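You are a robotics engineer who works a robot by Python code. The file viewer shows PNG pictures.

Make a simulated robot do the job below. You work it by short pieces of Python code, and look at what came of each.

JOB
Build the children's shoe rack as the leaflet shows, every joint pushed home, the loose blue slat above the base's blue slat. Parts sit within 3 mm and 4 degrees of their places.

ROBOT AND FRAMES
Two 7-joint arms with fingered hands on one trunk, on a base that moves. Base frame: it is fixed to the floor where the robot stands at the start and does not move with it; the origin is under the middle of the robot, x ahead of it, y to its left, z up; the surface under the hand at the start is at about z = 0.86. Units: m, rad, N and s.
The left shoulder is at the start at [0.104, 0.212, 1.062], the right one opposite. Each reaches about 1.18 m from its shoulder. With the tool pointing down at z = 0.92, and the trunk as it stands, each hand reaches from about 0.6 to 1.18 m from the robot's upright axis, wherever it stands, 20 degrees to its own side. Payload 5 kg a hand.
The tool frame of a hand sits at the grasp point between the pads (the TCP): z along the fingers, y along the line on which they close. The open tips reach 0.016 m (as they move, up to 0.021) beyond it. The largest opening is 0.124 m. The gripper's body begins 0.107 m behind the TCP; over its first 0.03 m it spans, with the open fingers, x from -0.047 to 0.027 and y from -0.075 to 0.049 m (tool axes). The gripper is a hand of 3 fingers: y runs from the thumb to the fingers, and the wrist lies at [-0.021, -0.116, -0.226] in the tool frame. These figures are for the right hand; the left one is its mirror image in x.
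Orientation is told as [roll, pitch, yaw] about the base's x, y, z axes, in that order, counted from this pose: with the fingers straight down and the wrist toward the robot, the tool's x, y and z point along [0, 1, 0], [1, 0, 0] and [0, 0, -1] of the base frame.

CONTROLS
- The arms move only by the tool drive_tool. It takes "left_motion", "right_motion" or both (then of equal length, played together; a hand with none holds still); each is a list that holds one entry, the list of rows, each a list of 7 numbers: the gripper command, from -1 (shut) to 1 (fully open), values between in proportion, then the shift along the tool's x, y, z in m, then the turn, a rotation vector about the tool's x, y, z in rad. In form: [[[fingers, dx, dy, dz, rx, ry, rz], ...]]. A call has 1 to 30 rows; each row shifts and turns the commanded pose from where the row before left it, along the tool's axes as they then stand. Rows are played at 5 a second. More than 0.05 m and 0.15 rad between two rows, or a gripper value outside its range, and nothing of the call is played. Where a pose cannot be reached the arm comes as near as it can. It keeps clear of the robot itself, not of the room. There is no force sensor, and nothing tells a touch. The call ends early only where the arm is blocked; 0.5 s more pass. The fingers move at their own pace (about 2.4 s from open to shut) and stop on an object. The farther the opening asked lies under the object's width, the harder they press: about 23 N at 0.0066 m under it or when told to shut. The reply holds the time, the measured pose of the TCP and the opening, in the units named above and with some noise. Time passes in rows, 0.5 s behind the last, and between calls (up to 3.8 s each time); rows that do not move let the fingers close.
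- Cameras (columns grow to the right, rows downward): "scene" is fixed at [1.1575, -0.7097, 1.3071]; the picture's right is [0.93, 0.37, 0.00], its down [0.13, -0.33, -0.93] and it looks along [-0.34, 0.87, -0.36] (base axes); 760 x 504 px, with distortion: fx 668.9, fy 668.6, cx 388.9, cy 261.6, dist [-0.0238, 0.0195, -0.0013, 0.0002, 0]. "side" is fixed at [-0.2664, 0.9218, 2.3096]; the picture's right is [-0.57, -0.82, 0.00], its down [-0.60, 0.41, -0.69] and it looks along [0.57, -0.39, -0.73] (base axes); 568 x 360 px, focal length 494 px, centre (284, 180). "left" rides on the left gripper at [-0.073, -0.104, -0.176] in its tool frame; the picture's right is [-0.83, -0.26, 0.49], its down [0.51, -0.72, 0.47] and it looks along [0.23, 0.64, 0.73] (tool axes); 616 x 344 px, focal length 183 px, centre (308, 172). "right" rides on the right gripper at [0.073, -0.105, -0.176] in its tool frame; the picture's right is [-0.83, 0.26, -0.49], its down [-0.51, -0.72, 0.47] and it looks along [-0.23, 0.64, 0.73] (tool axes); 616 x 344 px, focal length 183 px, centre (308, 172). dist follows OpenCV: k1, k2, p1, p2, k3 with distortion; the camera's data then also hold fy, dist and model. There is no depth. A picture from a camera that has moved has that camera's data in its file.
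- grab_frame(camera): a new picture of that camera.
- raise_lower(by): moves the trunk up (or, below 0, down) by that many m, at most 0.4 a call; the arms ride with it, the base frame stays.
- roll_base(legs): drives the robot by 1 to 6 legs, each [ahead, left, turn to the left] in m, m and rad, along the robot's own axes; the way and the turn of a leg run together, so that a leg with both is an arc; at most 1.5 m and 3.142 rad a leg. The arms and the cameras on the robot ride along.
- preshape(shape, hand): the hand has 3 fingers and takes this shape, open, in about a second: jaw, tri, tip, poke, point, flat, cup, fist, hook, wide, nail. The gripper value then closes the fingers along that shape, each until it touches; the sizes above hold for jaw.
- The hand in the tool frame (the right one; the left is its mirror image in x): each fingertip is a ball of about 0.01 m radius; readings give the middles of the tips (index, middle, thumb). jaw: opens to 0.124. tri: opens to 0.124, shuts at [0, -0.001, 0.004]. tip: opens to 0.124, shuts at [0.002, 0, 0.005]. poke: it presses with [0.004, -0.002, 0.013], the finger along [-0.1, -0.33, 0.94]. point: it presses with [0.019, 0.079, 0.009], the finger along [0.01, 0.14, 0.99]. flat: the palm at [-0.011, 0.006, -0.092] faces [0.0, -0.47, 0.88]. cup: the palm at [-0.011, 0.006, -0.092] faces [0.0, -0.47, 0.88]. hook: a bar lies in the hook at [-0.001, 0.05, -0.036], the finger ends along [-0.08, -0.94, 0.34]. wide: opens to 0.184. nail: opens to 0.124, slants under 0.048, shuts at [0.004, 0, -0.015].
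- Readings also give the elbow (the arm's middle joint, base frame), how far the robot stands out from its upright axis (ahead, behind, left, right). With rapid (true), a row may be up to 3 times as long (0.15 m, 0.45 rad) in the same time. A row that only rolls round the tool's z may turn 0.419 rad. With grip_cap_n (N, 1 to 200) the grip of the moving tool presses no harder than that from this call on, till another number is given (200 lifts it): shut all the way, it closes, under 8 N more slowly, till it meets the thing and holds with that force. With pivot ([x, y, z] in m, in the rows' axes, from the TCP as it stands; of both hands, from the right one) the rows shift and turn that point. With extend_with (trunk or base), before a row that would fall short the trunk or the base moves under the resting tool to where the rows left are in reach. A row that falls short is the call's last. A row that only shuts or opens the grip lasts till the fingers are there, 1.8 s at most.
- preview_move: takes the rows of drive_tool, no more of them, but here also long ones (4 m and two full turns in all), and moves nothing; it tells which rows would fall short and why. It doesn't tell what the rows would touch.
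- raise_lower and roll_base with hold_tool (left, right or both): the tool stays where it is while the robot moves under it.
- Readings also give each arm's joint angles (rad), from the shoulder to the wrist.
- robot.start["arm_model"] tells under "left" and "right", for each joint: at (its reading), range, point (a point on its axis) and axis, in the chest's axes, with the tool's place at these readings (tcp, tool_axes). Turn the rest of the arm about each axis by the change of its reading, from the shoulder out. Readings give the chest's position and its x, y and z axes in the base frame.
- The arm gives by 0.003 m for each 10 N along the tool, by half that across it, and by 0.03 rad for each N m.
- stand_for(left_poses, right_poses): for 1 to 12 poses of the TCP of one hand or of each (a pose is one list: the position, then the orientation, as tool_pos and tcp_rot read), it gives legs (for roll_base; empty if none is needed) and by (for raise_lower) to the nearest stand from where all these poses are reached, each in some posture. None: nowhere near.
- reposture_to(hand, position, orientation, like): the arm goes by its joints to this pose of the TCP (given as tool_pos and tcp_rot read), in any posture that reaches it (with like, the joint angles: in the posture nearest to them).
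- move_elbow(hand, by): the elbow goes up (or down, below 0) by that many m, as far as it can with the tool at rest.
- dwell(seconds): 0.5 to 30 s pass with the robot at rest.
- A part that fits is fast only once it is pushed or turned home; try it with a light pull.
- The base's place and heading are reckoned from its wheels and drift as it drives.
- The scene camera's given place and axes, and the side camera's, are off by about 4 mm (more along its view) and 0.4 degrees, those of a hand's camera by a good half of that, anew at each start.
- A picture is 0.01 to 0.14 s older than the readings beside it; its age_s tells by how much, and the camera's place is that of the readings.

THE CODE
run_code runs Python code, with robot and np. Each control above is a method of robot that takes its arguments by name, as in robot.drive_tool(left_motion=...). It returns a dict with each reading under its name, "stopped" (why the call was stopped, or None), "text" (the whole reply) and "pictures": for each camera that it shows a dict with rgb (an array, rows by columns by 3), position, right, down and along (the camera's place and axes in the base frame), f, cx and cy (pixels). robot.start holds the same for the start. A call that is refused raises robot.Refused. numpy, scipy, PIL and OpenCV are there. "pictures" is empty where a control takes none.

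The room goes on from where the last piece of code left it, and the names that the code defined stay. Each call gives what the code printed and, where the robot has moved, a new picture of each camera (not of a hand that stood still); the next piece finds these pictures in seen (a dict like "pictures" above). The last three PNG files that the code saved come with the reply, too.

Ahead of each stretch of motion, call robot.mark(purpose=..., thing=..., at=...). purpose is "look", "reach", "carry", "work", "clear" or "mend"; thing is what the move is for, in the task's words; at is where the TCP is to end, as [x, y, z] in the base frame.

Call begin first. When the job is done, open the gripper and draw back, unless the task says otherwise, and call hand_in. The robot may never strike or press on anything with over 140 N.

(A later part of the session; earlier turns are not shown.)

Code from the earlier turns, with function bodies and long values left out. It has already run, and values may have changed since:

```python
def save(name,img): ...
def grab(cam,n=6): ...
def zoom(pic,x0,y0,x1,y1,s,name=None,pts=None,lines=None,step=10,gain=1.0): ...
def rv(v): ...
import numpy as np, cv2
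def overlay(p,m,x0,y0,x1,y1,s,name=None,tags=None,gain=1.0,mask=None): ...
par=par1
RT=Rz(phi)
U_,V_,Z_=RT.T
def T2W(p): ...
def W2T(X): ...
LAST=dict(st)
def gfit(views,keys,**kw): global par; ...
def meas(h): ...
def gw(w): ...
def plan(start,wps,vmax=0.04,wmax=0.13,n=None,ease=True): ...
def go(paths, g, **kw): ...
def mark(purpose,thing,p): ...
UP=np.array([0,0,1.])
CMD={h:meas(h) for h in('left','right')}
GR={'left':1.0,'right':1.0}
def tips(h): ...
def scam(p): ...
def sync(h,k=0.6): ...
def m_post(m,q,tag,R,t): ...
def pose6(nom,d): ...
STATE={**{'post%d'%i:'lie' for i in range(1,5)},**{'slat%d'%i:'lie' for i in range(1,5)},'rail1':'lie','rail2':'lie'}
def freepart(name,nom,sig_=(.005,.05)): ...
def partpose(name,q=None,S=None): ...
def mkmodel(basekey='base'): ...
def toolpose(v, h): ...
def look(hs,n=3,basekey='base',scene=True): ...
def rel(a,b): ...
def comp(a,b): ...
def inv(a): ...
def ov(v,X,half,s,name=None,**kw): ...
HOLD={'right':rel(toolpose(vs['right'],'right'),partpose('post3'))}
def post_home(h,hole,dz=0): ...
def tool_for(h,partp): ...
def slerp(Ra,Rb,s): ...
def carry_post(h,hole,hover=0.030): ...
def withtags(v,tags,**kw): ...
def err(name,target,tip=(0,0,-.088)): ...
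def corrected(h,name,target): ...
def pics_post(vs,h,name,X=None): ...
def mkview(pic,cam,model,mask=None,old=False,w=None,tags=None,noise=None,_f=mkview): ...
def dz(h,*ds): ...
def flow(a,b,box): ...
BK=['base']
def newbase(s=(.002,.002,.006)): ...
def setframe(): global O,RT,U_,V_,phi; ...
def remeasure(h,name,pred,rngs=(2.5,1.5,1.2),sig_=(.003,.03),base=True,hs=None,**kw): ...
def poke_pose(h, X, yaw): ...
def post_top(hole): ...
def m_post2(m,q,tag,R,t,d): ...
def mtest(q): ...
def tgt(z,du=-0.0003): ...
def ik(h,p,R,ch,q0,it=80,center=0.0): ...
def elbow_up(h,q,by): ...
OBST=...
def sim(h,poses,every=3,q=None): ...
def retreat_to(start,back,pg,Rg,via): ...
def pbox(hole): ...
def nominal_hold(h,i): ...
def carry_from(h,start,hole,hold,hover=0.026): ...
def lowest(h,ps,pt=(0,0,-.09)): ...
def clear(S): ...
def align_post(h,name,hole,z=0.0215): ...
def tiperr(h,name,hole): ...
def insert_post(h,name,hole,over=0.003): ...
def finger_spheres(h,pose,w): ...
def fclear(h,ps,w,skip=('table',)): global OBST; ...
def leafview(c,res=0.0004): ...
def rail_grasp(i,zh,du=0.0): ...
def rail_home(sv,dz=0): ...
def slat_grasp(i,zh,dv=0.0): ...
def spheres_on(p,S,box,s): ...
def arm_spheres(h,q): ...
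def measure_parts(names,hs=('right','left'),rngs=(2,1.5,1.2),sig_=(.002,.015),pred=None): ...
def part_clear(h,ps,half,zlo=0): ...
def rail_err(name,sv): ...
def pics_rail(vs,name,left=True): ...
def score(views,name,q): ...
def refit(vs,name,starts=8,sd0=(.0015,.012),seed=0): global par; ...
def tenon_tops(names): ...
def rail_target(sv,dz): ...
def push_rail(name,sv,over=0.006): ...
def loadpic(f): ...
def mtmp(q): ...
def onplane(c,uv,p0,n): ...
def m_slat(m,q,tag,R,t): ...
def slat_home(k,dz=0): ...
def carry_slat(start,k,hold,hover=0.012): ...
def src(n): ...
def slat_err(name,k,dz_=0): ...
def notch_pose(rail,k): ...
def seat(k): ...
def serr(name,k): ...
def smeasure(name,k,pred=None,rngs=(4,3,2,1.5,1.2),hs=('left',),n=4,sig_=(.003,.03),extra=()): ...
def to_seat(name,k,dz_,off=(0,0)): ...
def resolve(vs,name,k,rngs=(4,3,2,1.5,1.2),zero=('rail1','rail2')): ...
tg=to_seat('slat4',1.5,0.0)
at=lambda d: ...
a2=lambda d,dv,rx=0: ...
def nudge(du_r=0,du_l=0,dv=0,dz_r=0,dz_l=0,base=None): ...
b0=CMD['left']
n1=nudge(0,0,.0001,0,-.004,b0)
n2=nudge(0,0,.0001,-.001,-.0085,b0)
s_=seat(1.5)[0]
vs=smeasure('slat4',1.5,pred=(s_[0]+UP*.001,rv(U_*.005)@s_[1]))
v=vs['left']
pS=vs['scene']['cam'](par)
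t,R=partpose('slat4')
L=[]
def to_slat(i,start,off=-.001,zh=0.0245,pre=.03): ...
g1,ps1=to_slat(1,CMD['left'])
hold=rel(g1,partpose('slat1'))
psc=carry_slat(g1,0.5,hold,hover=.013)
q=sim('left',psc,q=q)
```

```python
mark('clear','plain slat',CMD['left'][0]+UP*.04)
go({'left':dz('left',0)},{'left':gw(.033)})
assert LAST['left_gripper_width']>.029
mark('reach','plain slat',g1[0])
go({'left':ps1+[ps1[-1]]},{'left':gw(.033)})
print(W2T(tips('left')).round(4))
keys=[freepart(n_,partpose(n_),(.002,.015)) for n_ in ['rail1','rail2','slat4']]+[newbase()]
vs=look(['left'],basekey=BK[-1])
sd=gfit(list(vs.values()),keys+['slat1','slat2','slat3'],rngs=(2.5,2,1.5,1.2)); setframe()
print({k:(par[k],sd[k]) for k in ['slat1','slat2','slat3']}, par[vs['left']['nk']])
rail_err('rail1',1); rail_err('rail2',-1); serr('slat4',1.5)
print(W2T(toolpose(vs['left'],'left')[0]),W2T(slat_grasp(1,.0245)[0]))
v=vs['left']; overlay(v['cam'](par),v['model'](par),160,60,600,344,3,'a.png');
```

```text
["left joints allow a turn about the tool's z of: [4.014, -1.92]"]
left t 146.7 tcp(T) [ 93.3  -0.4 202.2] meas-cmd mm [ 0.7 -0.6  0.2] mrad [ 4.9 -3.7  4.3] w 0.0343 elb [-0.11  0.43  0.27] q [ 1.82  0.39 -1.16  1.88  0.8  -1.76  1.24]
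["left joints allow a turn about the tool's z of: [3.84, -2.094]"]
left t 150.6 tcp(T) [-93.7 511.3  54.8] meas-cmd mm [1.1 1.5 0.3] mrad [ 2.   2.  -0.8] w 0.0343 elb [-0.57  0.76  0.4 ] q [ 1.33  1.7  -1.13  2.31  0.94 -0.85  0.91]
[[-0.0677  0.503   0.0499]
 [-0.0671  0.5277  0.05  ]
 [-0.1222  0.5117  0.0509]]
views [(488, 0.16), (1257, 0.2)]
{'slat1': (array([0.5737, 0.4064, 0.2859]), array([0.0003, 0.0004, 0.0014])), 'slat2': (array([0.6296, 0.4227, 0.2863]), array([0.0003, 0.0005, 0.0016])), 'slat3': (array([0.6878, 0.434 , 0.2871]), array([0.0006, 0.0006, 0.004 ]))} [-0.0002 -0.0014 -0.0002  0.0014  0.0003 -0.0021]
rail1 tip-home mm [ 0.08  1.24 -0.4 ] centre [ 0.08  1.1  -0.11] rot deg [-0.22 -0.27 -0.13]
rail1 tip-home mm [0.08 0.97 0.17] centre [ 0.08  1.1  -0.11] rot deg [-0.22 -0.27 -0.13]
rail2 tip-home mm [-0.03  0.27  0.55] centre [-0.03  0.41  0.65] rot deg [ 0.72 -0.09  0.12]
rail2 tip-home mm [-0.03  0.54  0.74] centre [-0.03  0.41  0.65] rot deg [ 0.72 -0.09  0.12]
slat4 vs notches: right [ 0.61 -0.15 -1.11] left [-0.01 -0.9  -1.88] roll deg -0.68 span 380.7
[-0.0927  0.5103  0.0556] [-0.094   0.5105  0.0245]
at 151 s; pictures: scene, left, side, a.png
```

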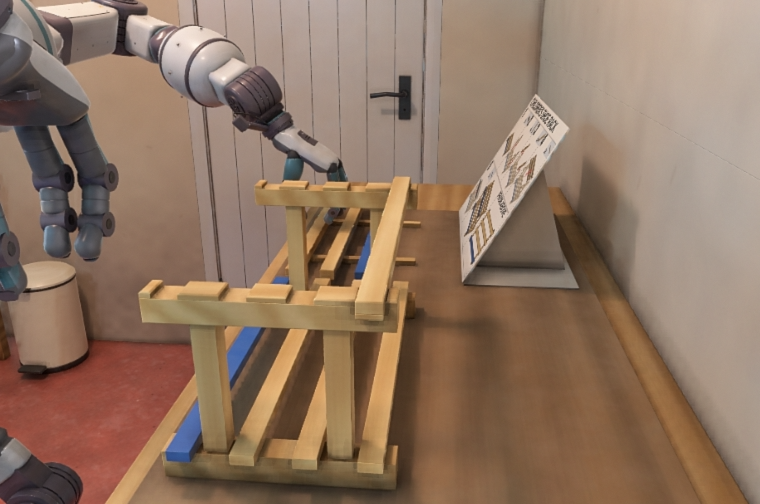

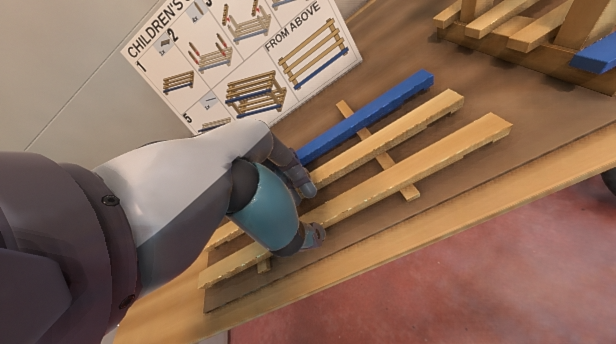

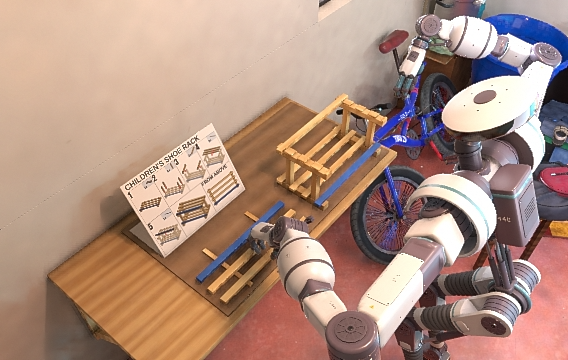

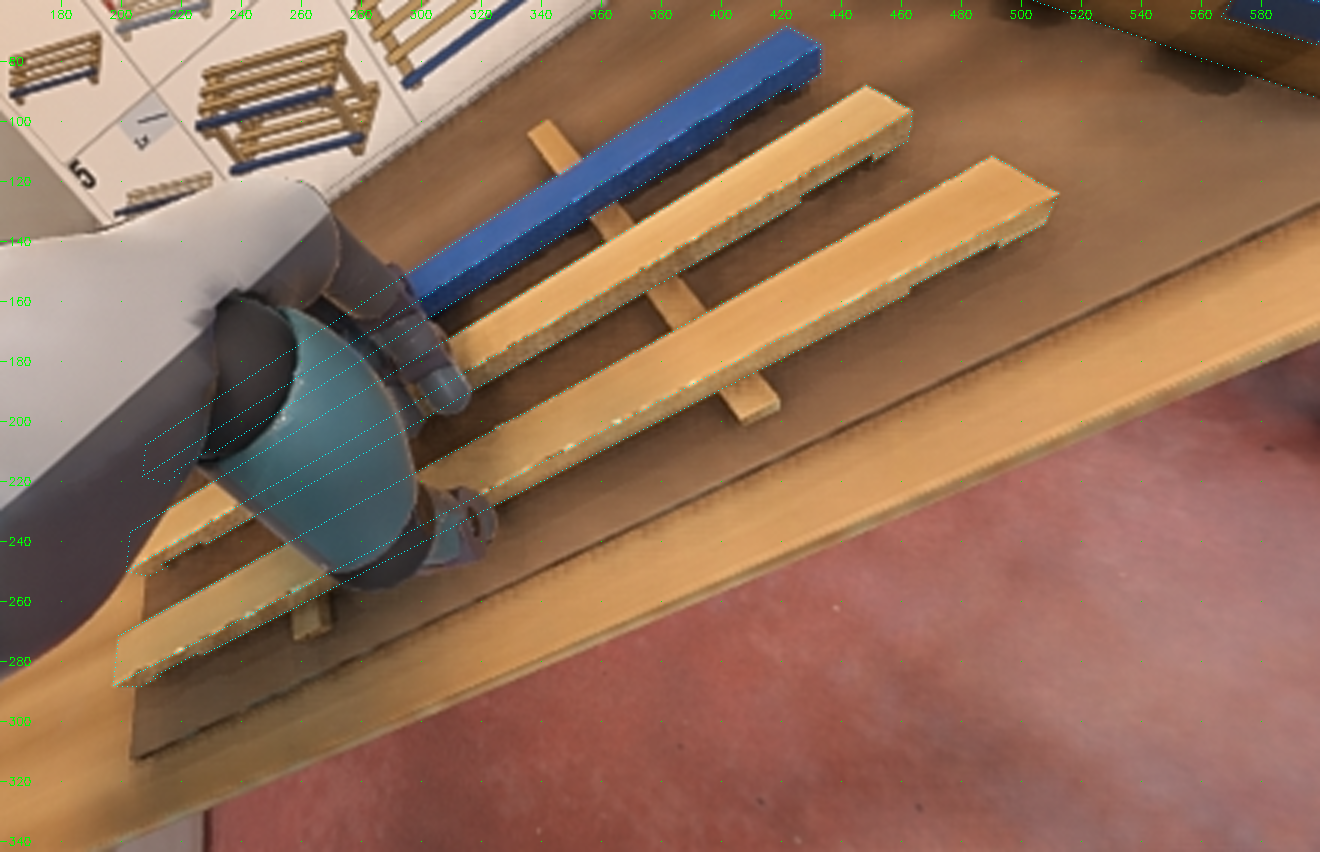

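```python
def grip_slat(i,vs,off=-.0005,zh=.0243):
    g=slat_grasp(i,zh); tp=toolpose(vs['left'],'left')
    tgt=(CMD['left'][0]+(g[0]+U_*off-tp[0]),g[1])
    go({'left':plan(CMD['left'],[tgt],vmax=.02)},{'left':GR['left']})
    go({'left':dz('left',0)},{'left':-1})
    print(W2T(tips('left')).round(4))
    name='slat%d'%i; p0=partpose(name)
    v2=remeasure('left',name,(p0[0]-U_*.001,p0[1]),rngs=(3,2,1.5,1.2),base=False,hs=['left'])
    err(name,p0,tip=(0,-.19,0)); err(name,p0,tip=(0,.19,0))
    v=v2['left']; overlay(v['cam'](par),v['model'](par),160,60,600,344,3,'a.png')
    return v2
vs=grip_slat(1,vs)
psc=carry_slat(CMD['left'],0.5,HOLD['left'],hover=.015)
sim('left',psc,every=0); part_clear('left',psc,(.012,.22),-.009); fclear('left',psc,.02)
```

```text
["left joints allow a turn about the tool's z of: [3.84, -2.094]"]
left t 152.0 tcp(T) [-96.3 509.1  23.3] meas-cmd mm [ 0.5 -0.7  0.1] mrad [ 2.  -0.   2.1] w 0.0343 elb [-0.56  0.76  0.39] q [ 1.29  1.68 -1.16  2.3   0.85 -0.81  0.96]
["left joints allow a turn about the tool's z of: [3.84, -2.094]"]
left t 153.4 tcp(T) [-96.1 509.3  22.8] meas-cmd mm [ 0.8 -0.6 -0.4] mrad [2.  2.  2.1] w 0.0206 elb [-0.56  0.76  0.39] q [ 1.29  1.68 -1.16  2.3   0.85 -0.81  0.96]
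[[-0.0785  0.5002  0.0176]
 [-0.0783  0.5245  0.0176]
 [-0.1178  0.509   0.0194]]
views [(375, 0.21), (1205, 0.21)]
  moved vs pred [-1.3 -0.5  0.2 -0.3  3.5  9.3] sd [ 0.3  0.5  0.4  2.9 17.1  1.7]
  hold [ 0.9 -0.2  4.8] noise [-0.4 -0.5 -0.9  0.4 -0.2 -0.2]
slat1 tip-home mm [-0.57 -0.45  0.25] centre [-2.33 -0.46  0.19] rot deg [-0.02  0.2   0.53]
slat1 tip-home mm [-4.09 -0.46  0.14] centre [-2.33 -0.46  0.19] rot deg [-0.02  0.2   0.53]
left 22 rows; worst clearance 0.074 hand/slats row 0 max err 0.0001
part clearance [0.071, 0.071, 0.086, 0.08, 0.066, 0.05, 0.033, 0.032, 0.037, 0.039, 0.041, 0.042, 0.042, 0.041, 0.04, 0.037, 0.034, 0.029, 0.017, 0.008, 0.004, 0.004]
finger clearance [-0.004, 0.026, 0.065, 0.102, 0.139, 0.174, 0.195, 0.187, 0.152, 0.117, 0.085, 0.057, 0.04, 0.039, 0.038, 0.047, 0.038, 0.032, 0.024, 0.02, 0.019, 0.019] finger/slats
at 153 s; pictures: scene, left, side, a.png
```

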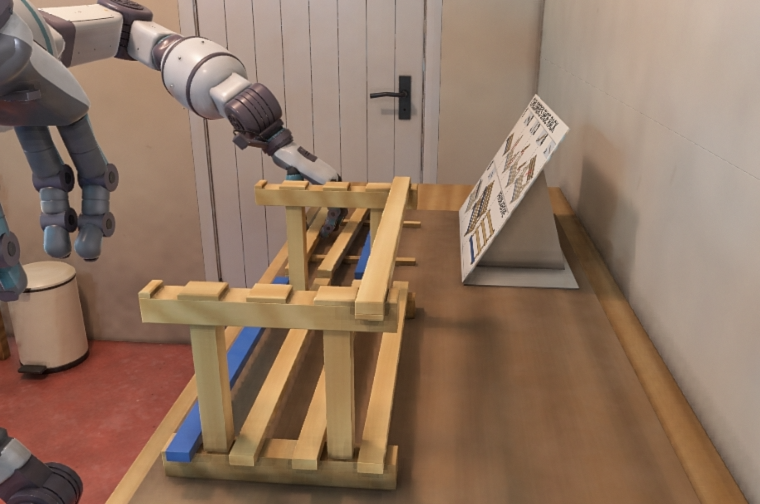

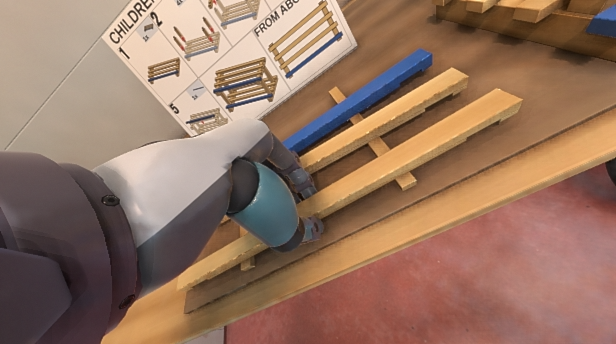

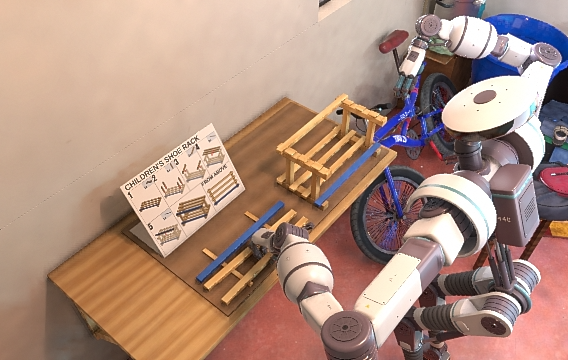

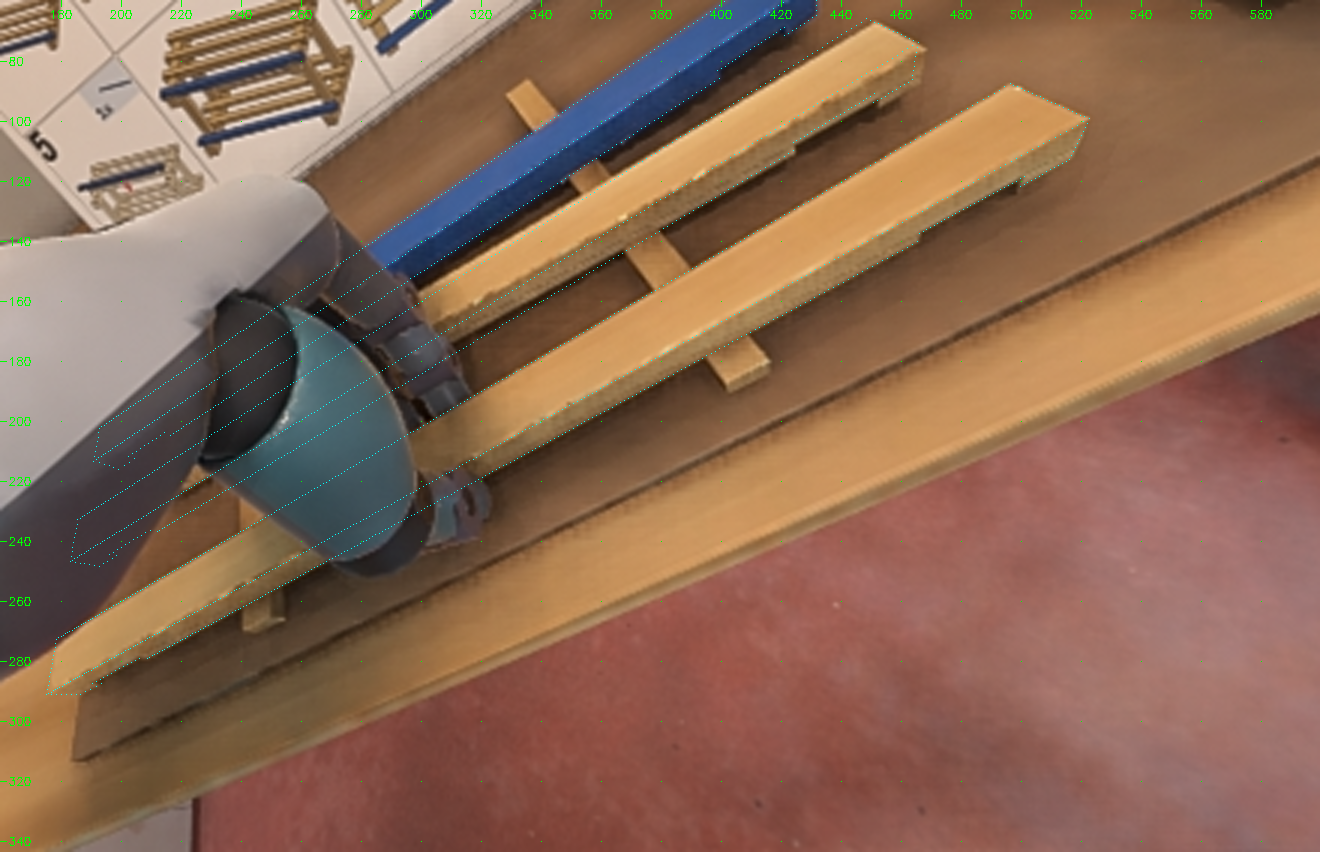

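```python
def carry2(k,comp_=(.0003,.0015,.0018,-.0008,.0012),hover=.014):
    e=comp(slat_home(k,hover),inv(HOLD['left'])); e=nudge(*comp_,base=e)
    hold=rel(e,slat_home(k,hover))
    return carry_slat(CMD['left'],k,hold,hover=hover)
def views(vs,k):
    v=vs['left']; a=ov(v,T2W([k*.0613,-.19,.2]),(70,60),5); b=ov(v,T2W([k*.0613,.19,.2]),(50,40),7)
    c=ov(vs['scene'],T2W([k*.0613,-.2,.2]),(50,40),7); d=ov(vs['scene'],T2W([k*.0613,.19,.2]),(35,28),10)
    H=max(x.shape[0] for x in(a,b,c,d)); W=max(x.shape[1] for x in(a,b,c,d))
    pad=lambda x:np.pad(x,((0,H-x.shape[0]),(0,W-x.shape[1]),(0,0)))
    save('a.png',np.vstack([np.hstack([pad(a),pad(b)]),np.hstack([pad(c),pad(d)])]))
psc=carry2(0.5)
mark('carry','plain slat',psc[-1][0]-UP*.014)
go({'left':psc},{'left':-1})
vs=smeasure('slat1',0.5,pred=comp(meas('left'),HOLD['left'])); views(vs,.5)
```

```text
["left joints allow a turn about the tool's z of: [4.189, -2.094]"]
left t 158.1 tcp(T) [ 31.5   0.1 216.5] meas-cmd mm [-0.2 -0.8  0. ] mrad [ 1.4 -4.1 -3.6] w 0.0205 elb [-0.11  0.45  0.32] q [ 1.93  0.43 -1.26  2.02  0.91 -1.8   1.4 ]
views [(1016, 0.23), (1113, 0.23)]
sd [[0.4, 0.8, 0.4, 10.5, 4.8, 10.7], [0.1, 0.3, 0.1, 4.7, 1.3, 2.2], [0.2, 0.4, 0.4, 1.9, 13.9, 1.1]]
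base total [-0.1 -0.2  1.4]
rail1 tip-home mm [ 0.55  0.06 -0.11] centre [ 0.55  0.14 -0.05] rot deg [-0.36 -0.06  0.07]
rail1 tip-home mm [0.55 0.21 0.01] centre [ 0.55  0.14 -0.05] rot deg [-0.36 -0.06  0.07]
rail2 tip-home mm [-0.    0.45  0.5 ] centre [-0.01  0.84  0.5 ] rot deg [0.65 0.01 0.37]
rail2 tip-home mm [-0.01  1.23  0.49] centre [-0.01  0.84  0.5 ] rot deg [0.65 0.01 0.37]
slat1 vs notches: right [-1.44  1.07 11.18] left [ 1.33  1.34 19.87] roll deg -1.26 span 379.6
hold [ 2.6 -0.9  4.1]
at 158 s; pictures: scene, left, side, a.png
```

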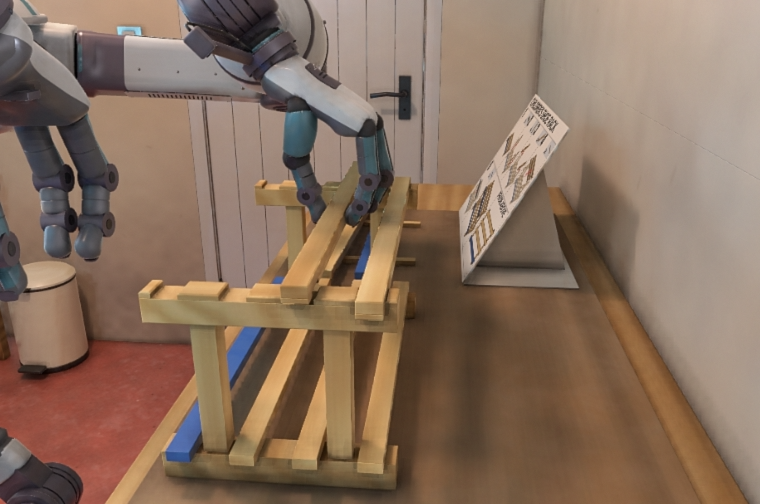

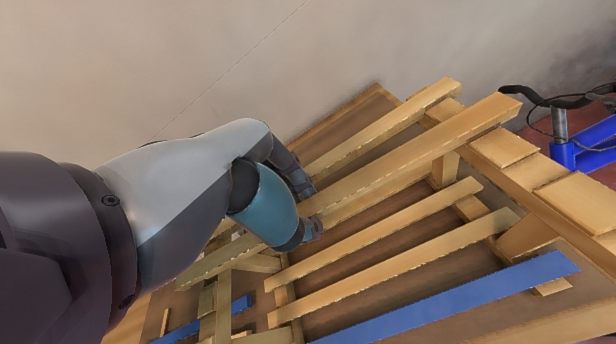

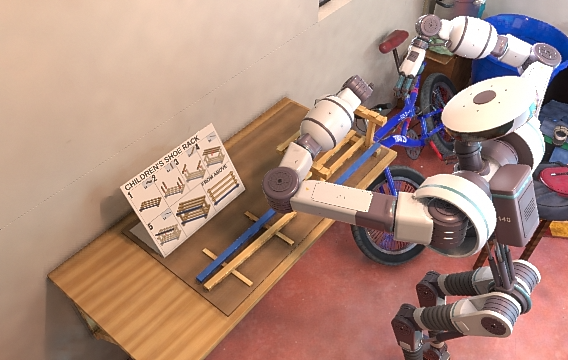

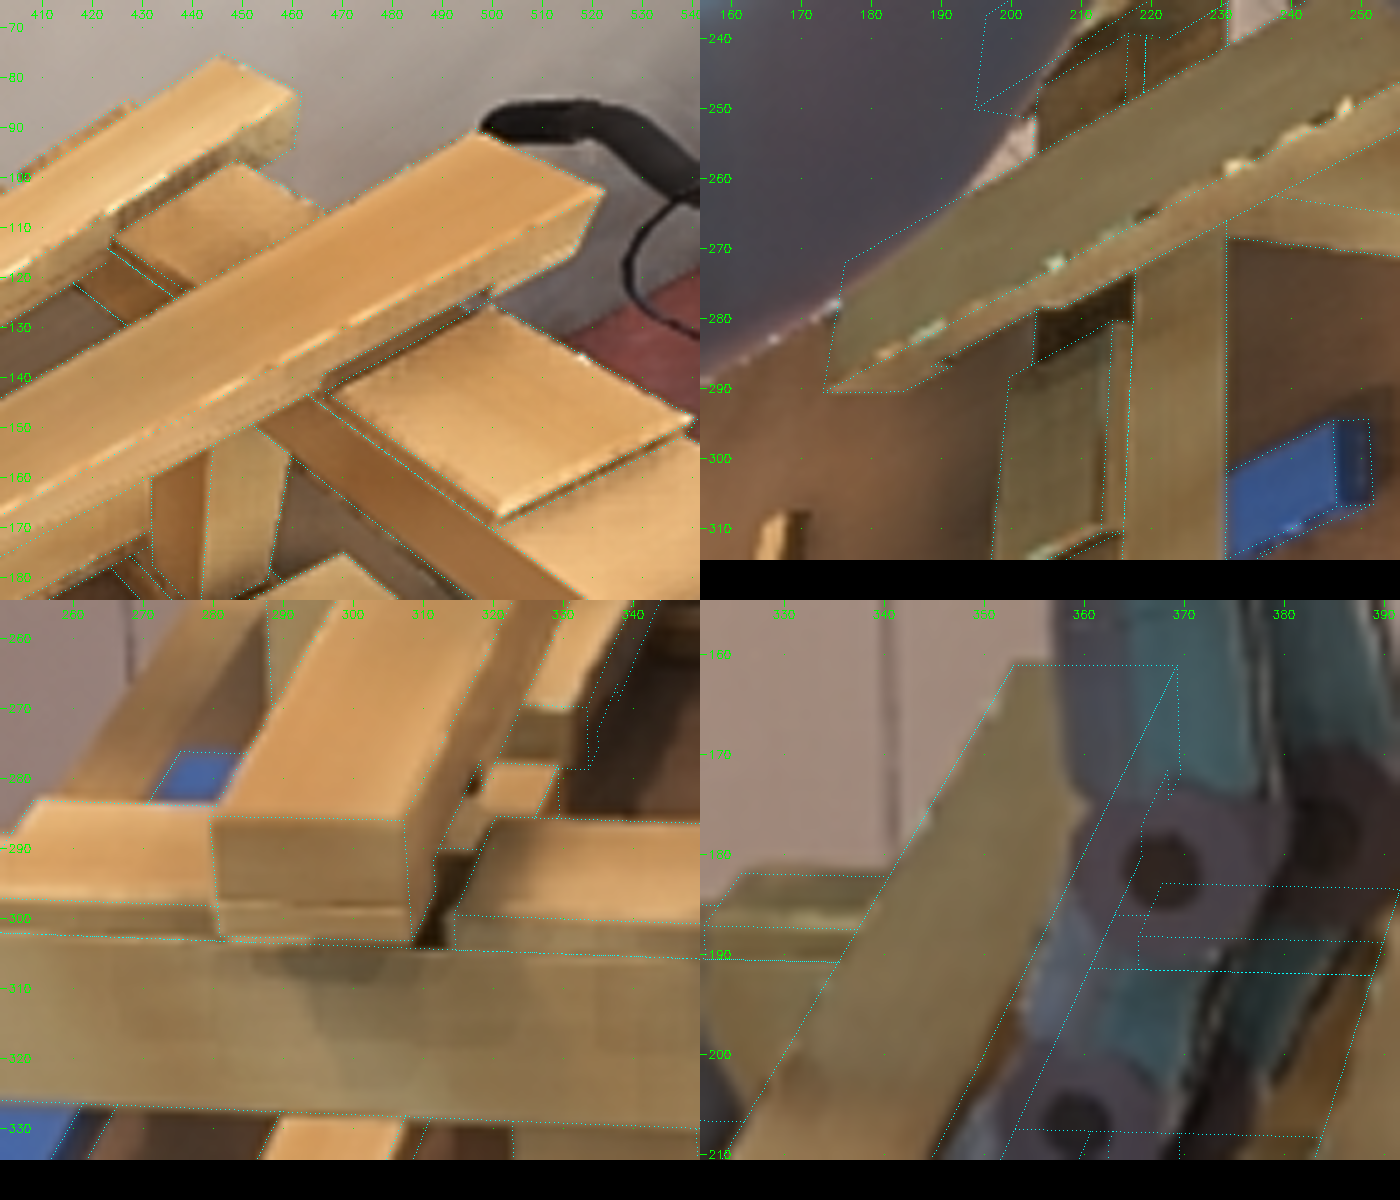

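```python
SEATED={'slat4':1.5}
def smeasure(name,k,pred=None,rngs=(4,3,2,1.5,1.2),hs=('left',),n=4,sig_=(.003,.03)):
    ks=freepart(name,pred or partpose(name),sig_)
    keys=[freepart(n_,partpose(n_),(.0012,.01)) for n_ in ['rail1','rail2']+[s for s in SEATED if s!=name]]+[ks,newbase()]
    vs=look(list(hs),n=n,basekey=BK[-1])
    sd=gfit(list(vs.values()),keys,rngs=rngs); setframe()
    print('base total',((par[BK[-1]]-par['base'])*1000).round(1))
    for n_,sv in(('rail1',1),('rail2',-1)):
        t,R=partpose(n_); print(n_,'near/far',[((t+R[:,0]*s*.061-rail_home(sv)[0]-U_*s*.061)@RT*1000).round(1).tolist() for s in(-1,1)])
    for s,k_ in SEATED.items():
        if s!=name: serr(s,k_)
    serr(name,k)
    if 'left' in vs: HOLD['left']=rel(toolpose(vs['left'],'left'),partpose(name)); print('hold',(HOLD['left'][0]*1000).round(1))
    return vs
def aim(name,k,zr,zl,ur=.0004,ul=.0002,dv=-.0005):
    s=nudge(ur,ul,dv,zr,zl,base=seat(k)[0]); return corrected('left',name,s),s
tg,s_=aim('slat1',.5,.0075,.0085)
go({'left':[tg,tg]},{'left':-1})
vs=smeasure('slat1',0.5,pred=s_); views(vs,.5)
```

```text
["left joints allow a turn about the tool's z of: [4.189, -2.094]"]
left t 158.7 tcp(T) [ 32.1  -0.4 209.9] meas-cmd mm [-0.   0.3  0.9] mrad [ 2.8  0.2 -4.6] w 0.0205 elb [-0.11  0.45  0.31] q [ 1.92  0.43 -1.26  2.01  0.92 -1.79  1.41]
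views [(929, 0.24), (1108, 0.21)]
base total [-0.  -0.2  1.3]
rail1 near/far [[0.3, -0.3, -0.1], [0.3, -0.1, -0.0]]
rail2 near/far [[0.4, -1.0, 1.2], [0.4, -0.3, 1.2]]
slat4 vs notches: right [ 0.2   0.52 -1.45] left [-0.23 -0.17 -1.34] roll deg -0.78 span 380.7
slat1 vs notches: right [0.33 0.12 7.21] left [-0.02 -0.83  8.93] roll deg 0.76 span 380.9
hold [ 0.6 -1.8  5.7]
at 159 s; pictures: scene, left, side, a.png
```

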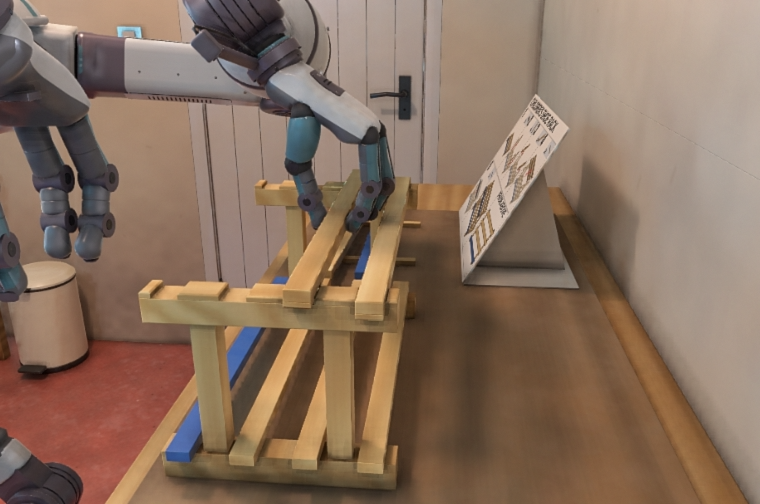

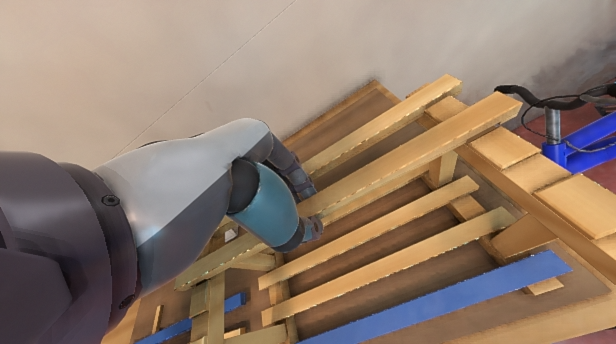

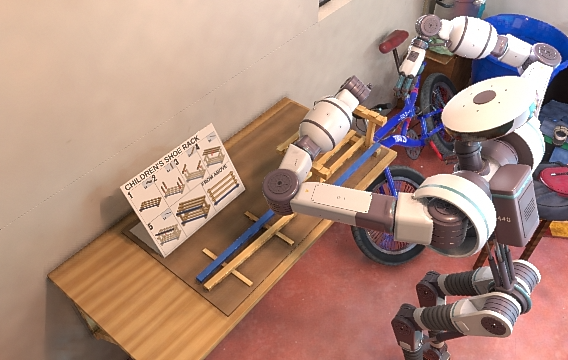

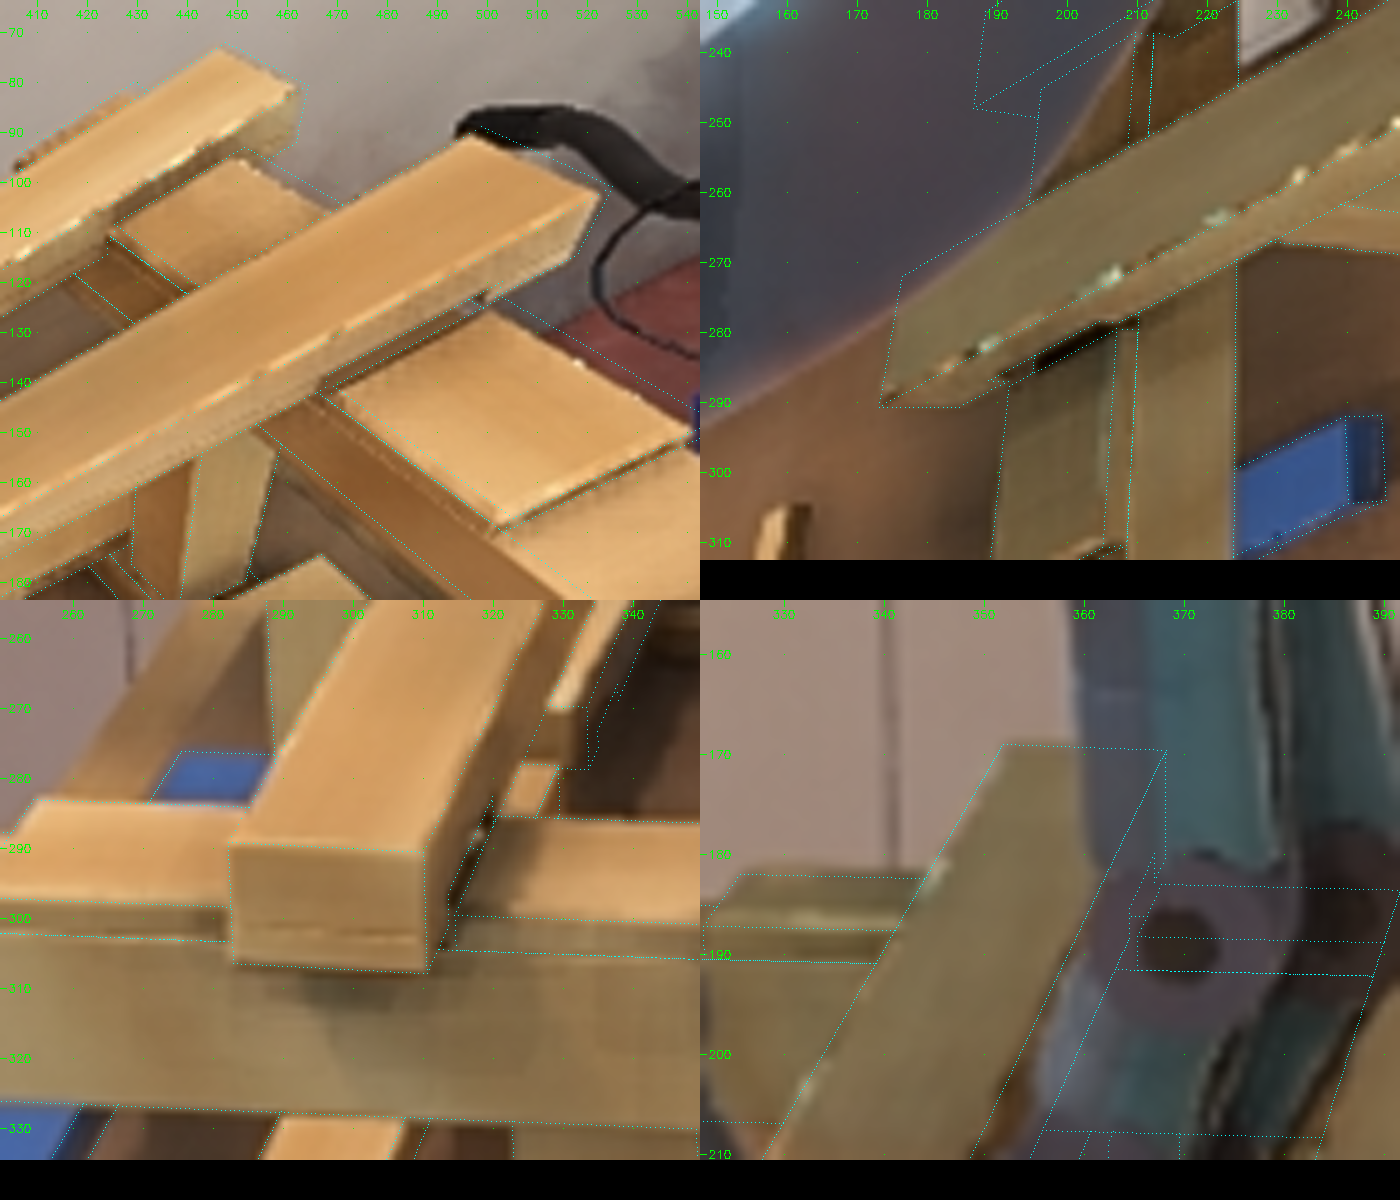

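```python
def resolve(vs,name,k,passes=2):
    names=['rail1','rail2']+[s for s in SEATED if s!=name]+[name]
    for i in range(passes):
        for n_ in names: par[STATE[n_][1]]=np.zeros(6)
        sd=gfit(list(vs.values()),[STATE[n_][1] for n_ in names]+[BK[-1]],rngs=(4,3,2,1.5,1.2)); setframe()
    summary(vs,name,k)
def summary(vs,name,k):
    print('base total',((par[BK[-1]]-par['base'])*1000).round(1),'cam noise',(par[vs['left']['nk']]*1000).round(1) if 'left' in vs else '')
    for n_,sv in(('rail1',1),('rail2',-1)):
        t,R=partpose(n_); print(n_,'near/far',[((t+R[:,0]*s*.061-rail_home(sv)[0]-U_*s*.061)@RT*1000).round(1).tolist() for s in(-1,1)])
    for s,k_ in SEATED.items():
        if s!=name: serr(s,k_)
    serr(name,k)
    if 'left' in vs: HOLD['left']=rel(toolpose(vs['left'],'left'),partpose(name)); print('hold',(HOLD['left'][0]*1000).round(1))
resolve(vs,'slat1',.5,1); views(vs,.5)
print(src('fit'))
```

```text
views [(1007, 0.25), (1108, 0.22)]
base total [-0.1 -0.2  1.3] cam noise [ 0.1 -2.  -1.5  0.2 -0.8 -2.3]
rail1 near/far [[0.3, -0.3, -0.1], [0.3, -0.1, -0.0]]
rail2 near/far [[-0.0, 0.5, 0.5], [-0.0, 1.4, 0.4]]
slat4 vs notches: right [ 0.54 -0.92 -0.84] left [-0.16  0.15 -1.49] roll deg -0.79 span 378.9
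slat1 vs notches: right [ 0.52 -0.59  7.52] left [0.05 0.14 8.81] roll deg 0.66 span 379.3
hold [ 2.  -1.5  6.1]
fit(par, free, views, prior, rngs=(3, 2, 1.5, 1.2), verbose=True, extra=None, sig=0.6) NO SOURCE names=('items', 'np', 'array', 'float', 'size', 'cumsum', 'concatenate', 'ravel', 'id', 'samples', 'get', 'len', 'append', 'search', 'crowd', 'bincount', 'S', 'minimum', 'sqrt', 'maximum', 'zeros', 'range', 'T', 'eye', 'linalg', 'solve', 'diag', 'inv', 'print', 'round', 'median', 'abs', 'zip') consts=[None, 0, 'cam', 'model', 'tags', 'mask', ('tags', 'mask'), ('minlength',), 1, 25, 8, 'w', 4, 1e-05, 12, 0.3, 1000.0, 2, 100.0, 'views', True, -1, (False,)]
at 159 s; pictures: a.png
```

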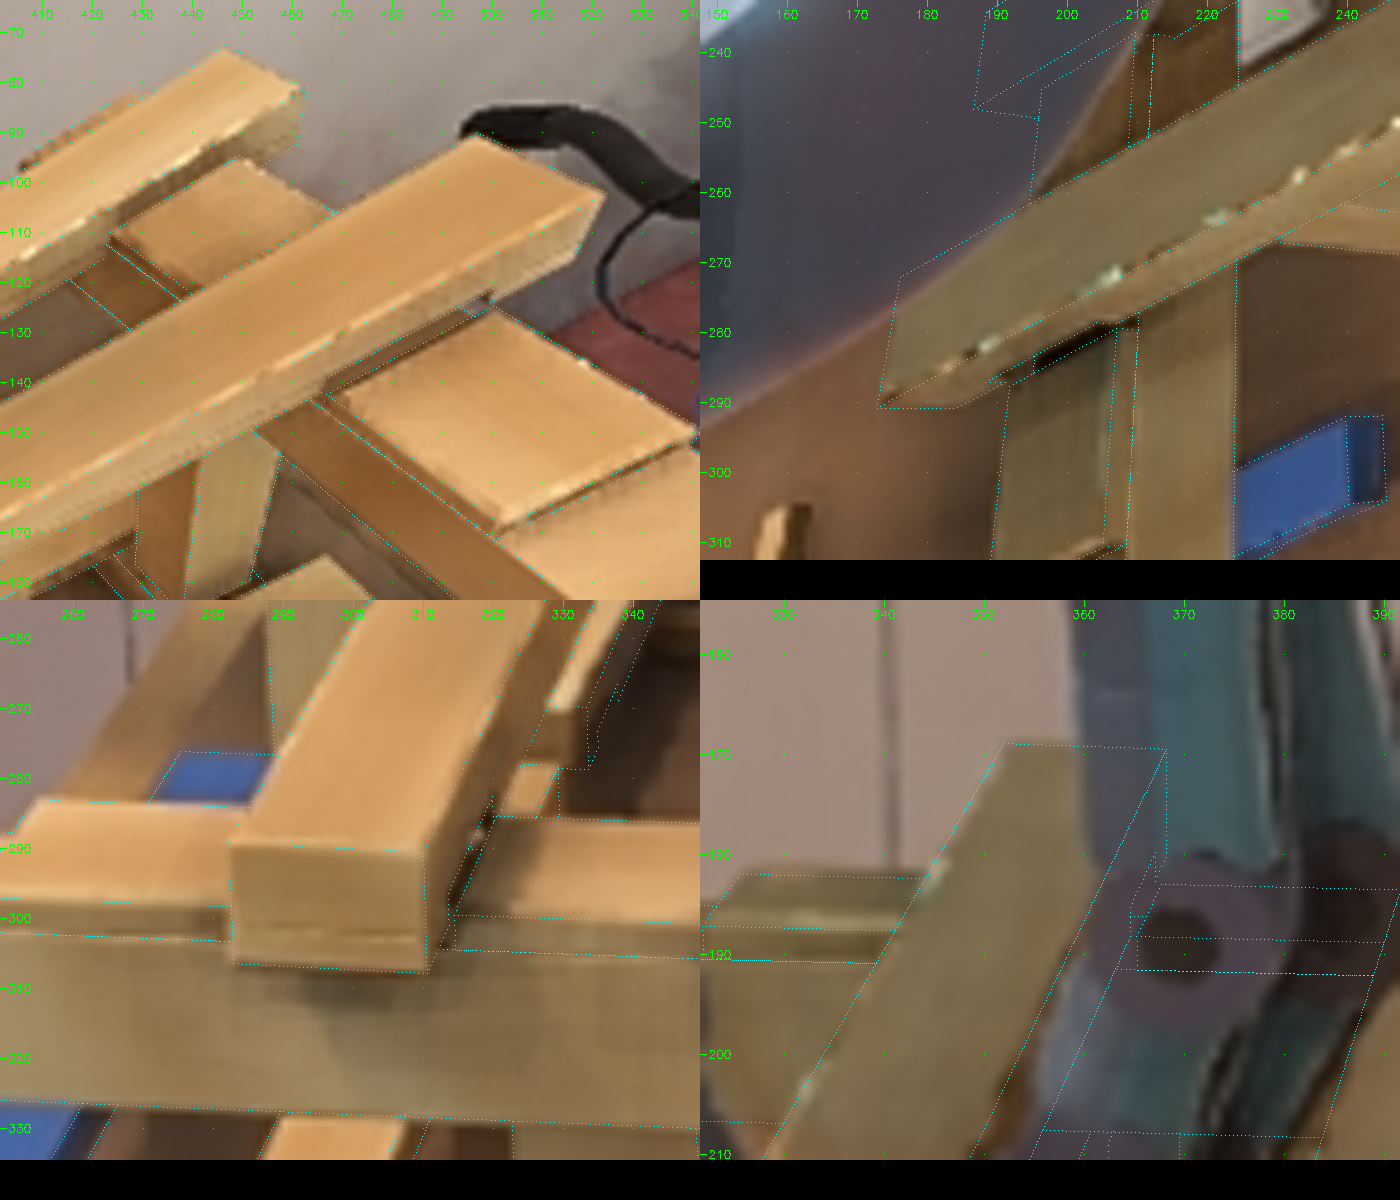

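```python
b0=CMD['left']; mark('work','plain slat',b0[0]-UP*.009)
n1=nudge(0,0,-.0001,-.004,-.0048,b0); n2=nudge(0,0,-.0001,-.0075,-.0088,b0); n3=nudge(0,0,-.0001,-.0098,-.011,b0)
go({'left':[n1,n2,n3]},{'left':-1})
s_=seat(.5)[0]
vs=smeasure('slat1',.5,pred=(s_[0]+UP*.0005,s_[1])); resolve(vs,'slat1',.5,1); views(vs,.5)
```

```text
["left joints allow a turn about the tool's z of: [4.189, -2.094]"]
left t 159.7 tcp(T) [ 32.2  -0.5 200.6] meas-cmd mm [0.  0.3 2. ] mrad [ 4.9 -2.8 -4.5] w 0.0187 elb [-0.11  0.45  0.31] q [ 1.91  0.43 -1.27  2.01  0.91 -1.78  1.41]
views [(1022, 0.24), (1100, 0.24)]
base total [-0.1 -0.3  1.8]
rail1 near/far [[1.5, -0.5, 0.1], [1.5, -0.3, 0.1]]
rail2 near/far [[0.7, 0.5, 0.6], [0.7, 0.9, 0.5]]
slat4 vs notches: right [ 0.45 -0.21 -0.9 ] left [ 0.02  0.41 -1.66] roll deg -0.85 span 379.4
slat1 vs notches: right [-0.38 -0.78 -0.79] left [-0.57 -0.26 -0.83] roll deg 0.11 span 379.5
hold [0.1 0.5 3.6]
views [(1023, 0.24), (1098, 0.25)]
base total [-0.1 -0.3  1.8] cam noise [ 0.4  0.5 -0.8 -2.6 -0.5 -1.8]
rail1 near/far [[1.5, -0.5, 0.1], [1.5, -0.3, 0.1]]
rail2 near/far [[0.7, 0.5, 0.6], [0.7, 0.9, 0.5]]
slat4 vs notches: right [ 0.45 -0.21 -0.9 ] left [ 0.02  0.41 -1.66] roll deg -0.85 span 379.4
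slat1 vs notches: right [-0.38 -0.79 -0.77] left [-0.62 -0.27 -0.76] roll deg 0.16 span 379.5
hold [0.1 0.5 3.6]
at 160 s; pictures: scene, left, side, a.png
```

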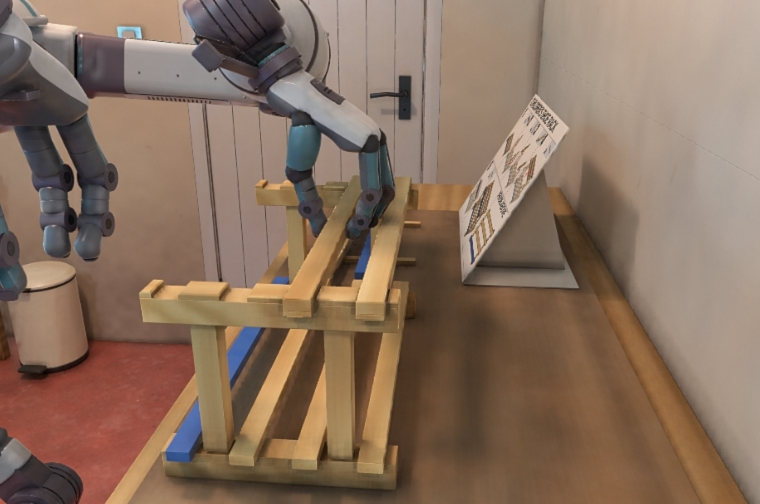

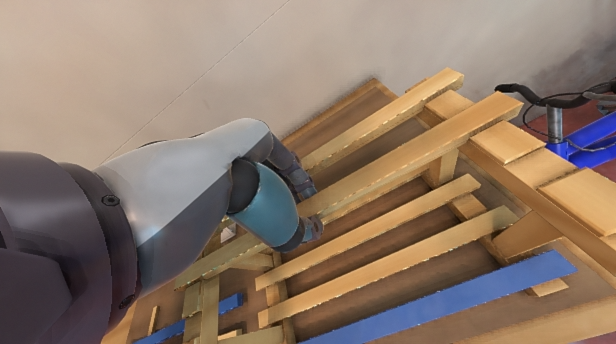

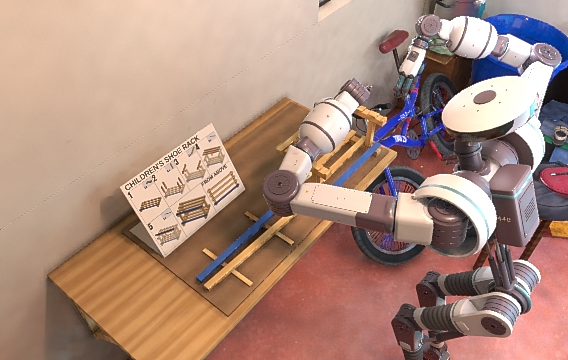

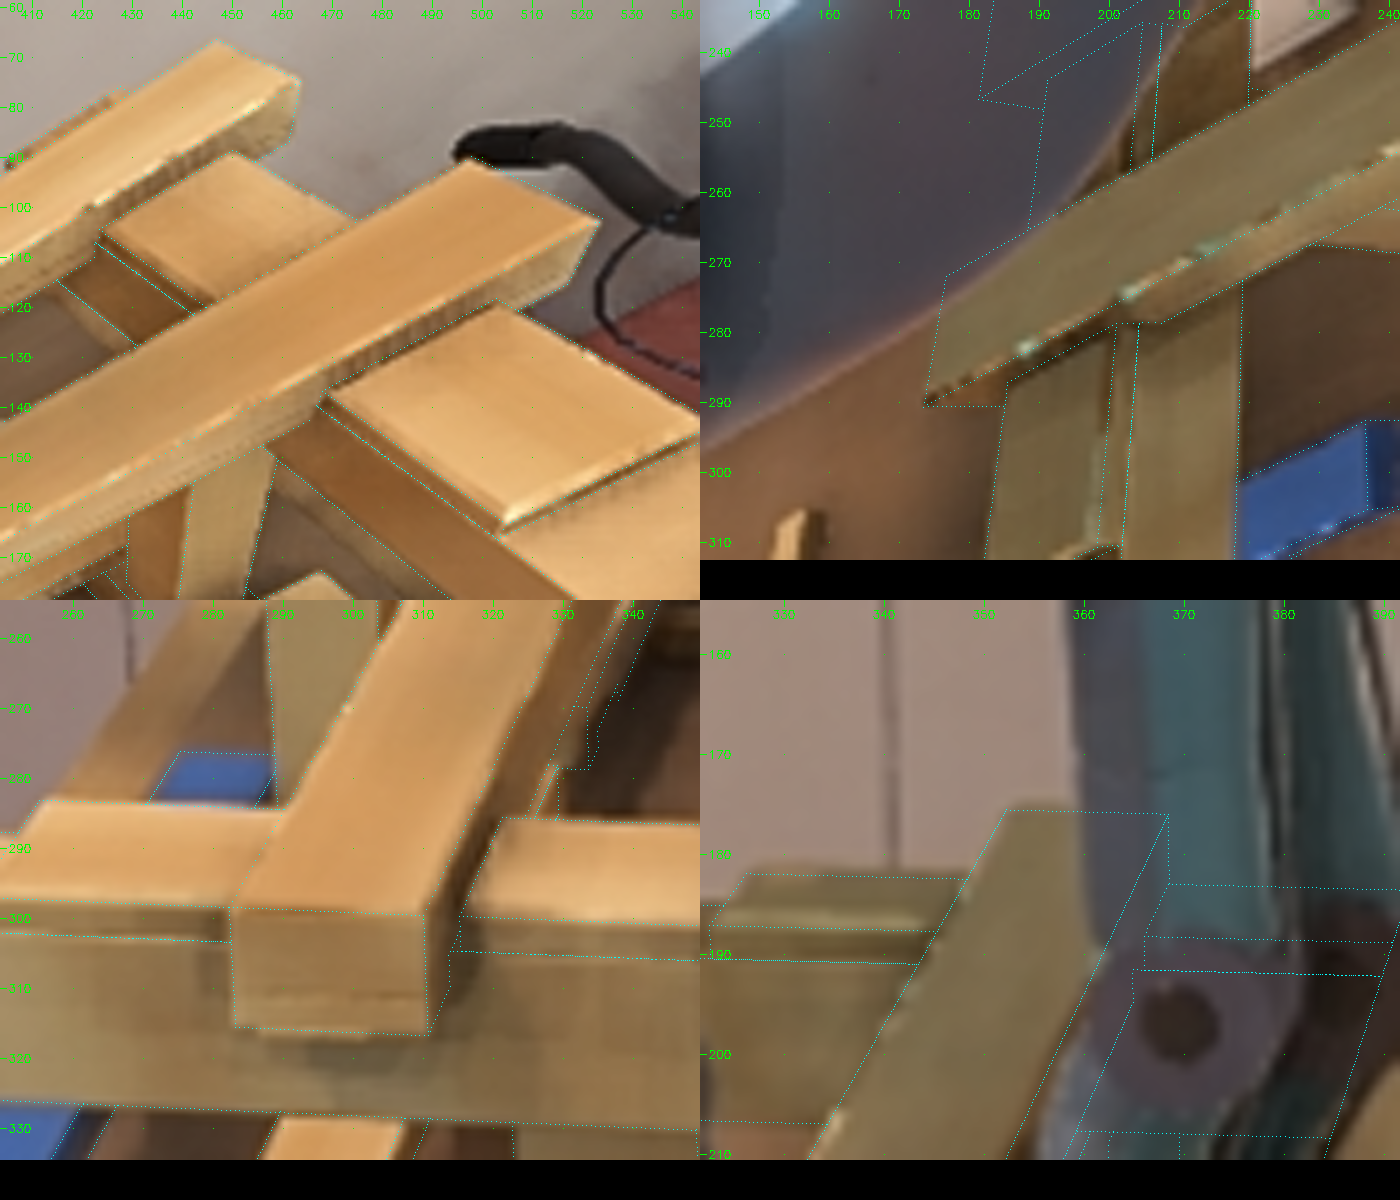

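```python
pS=vs['scene']['cam'](par); pLc=vs['left']['cam'](par)
t,R=partpose('slat4'); t1,_=partpose('slat1')
L=[]
for v_ in (-0.009,.016):
    L.append([t+U_*a+V_*v_+UP*b for a,b in((-.012,-.0085),(-.012,.0085),(.012,.0085),(.012,-.0085),(-.012,-.0085))])
zoom(pS,295,160,425,255,9,'a.png',lines=L,gain=1.4)
zoom(pLc,255,130,345,250,9,'b.png',gain=1.4)
print(W2T(tips('left')).round(4),W2T(t1),W2T(t))
sd_=grab('side',6); zoom(sd_,300,90,390,170,10,'c.png');
```

```text
[[ 0.0491 -0.0091  0.1956]
 [ 0.0507  0.0147  0.1952]
 [ 0.0105 -0.0006  0.1975]] [ 0.0312 -0.0004  0.197 ] [0.0932 0.0004 0.1964]
at 160 s; pictures: a.png, b.png, c.png
```

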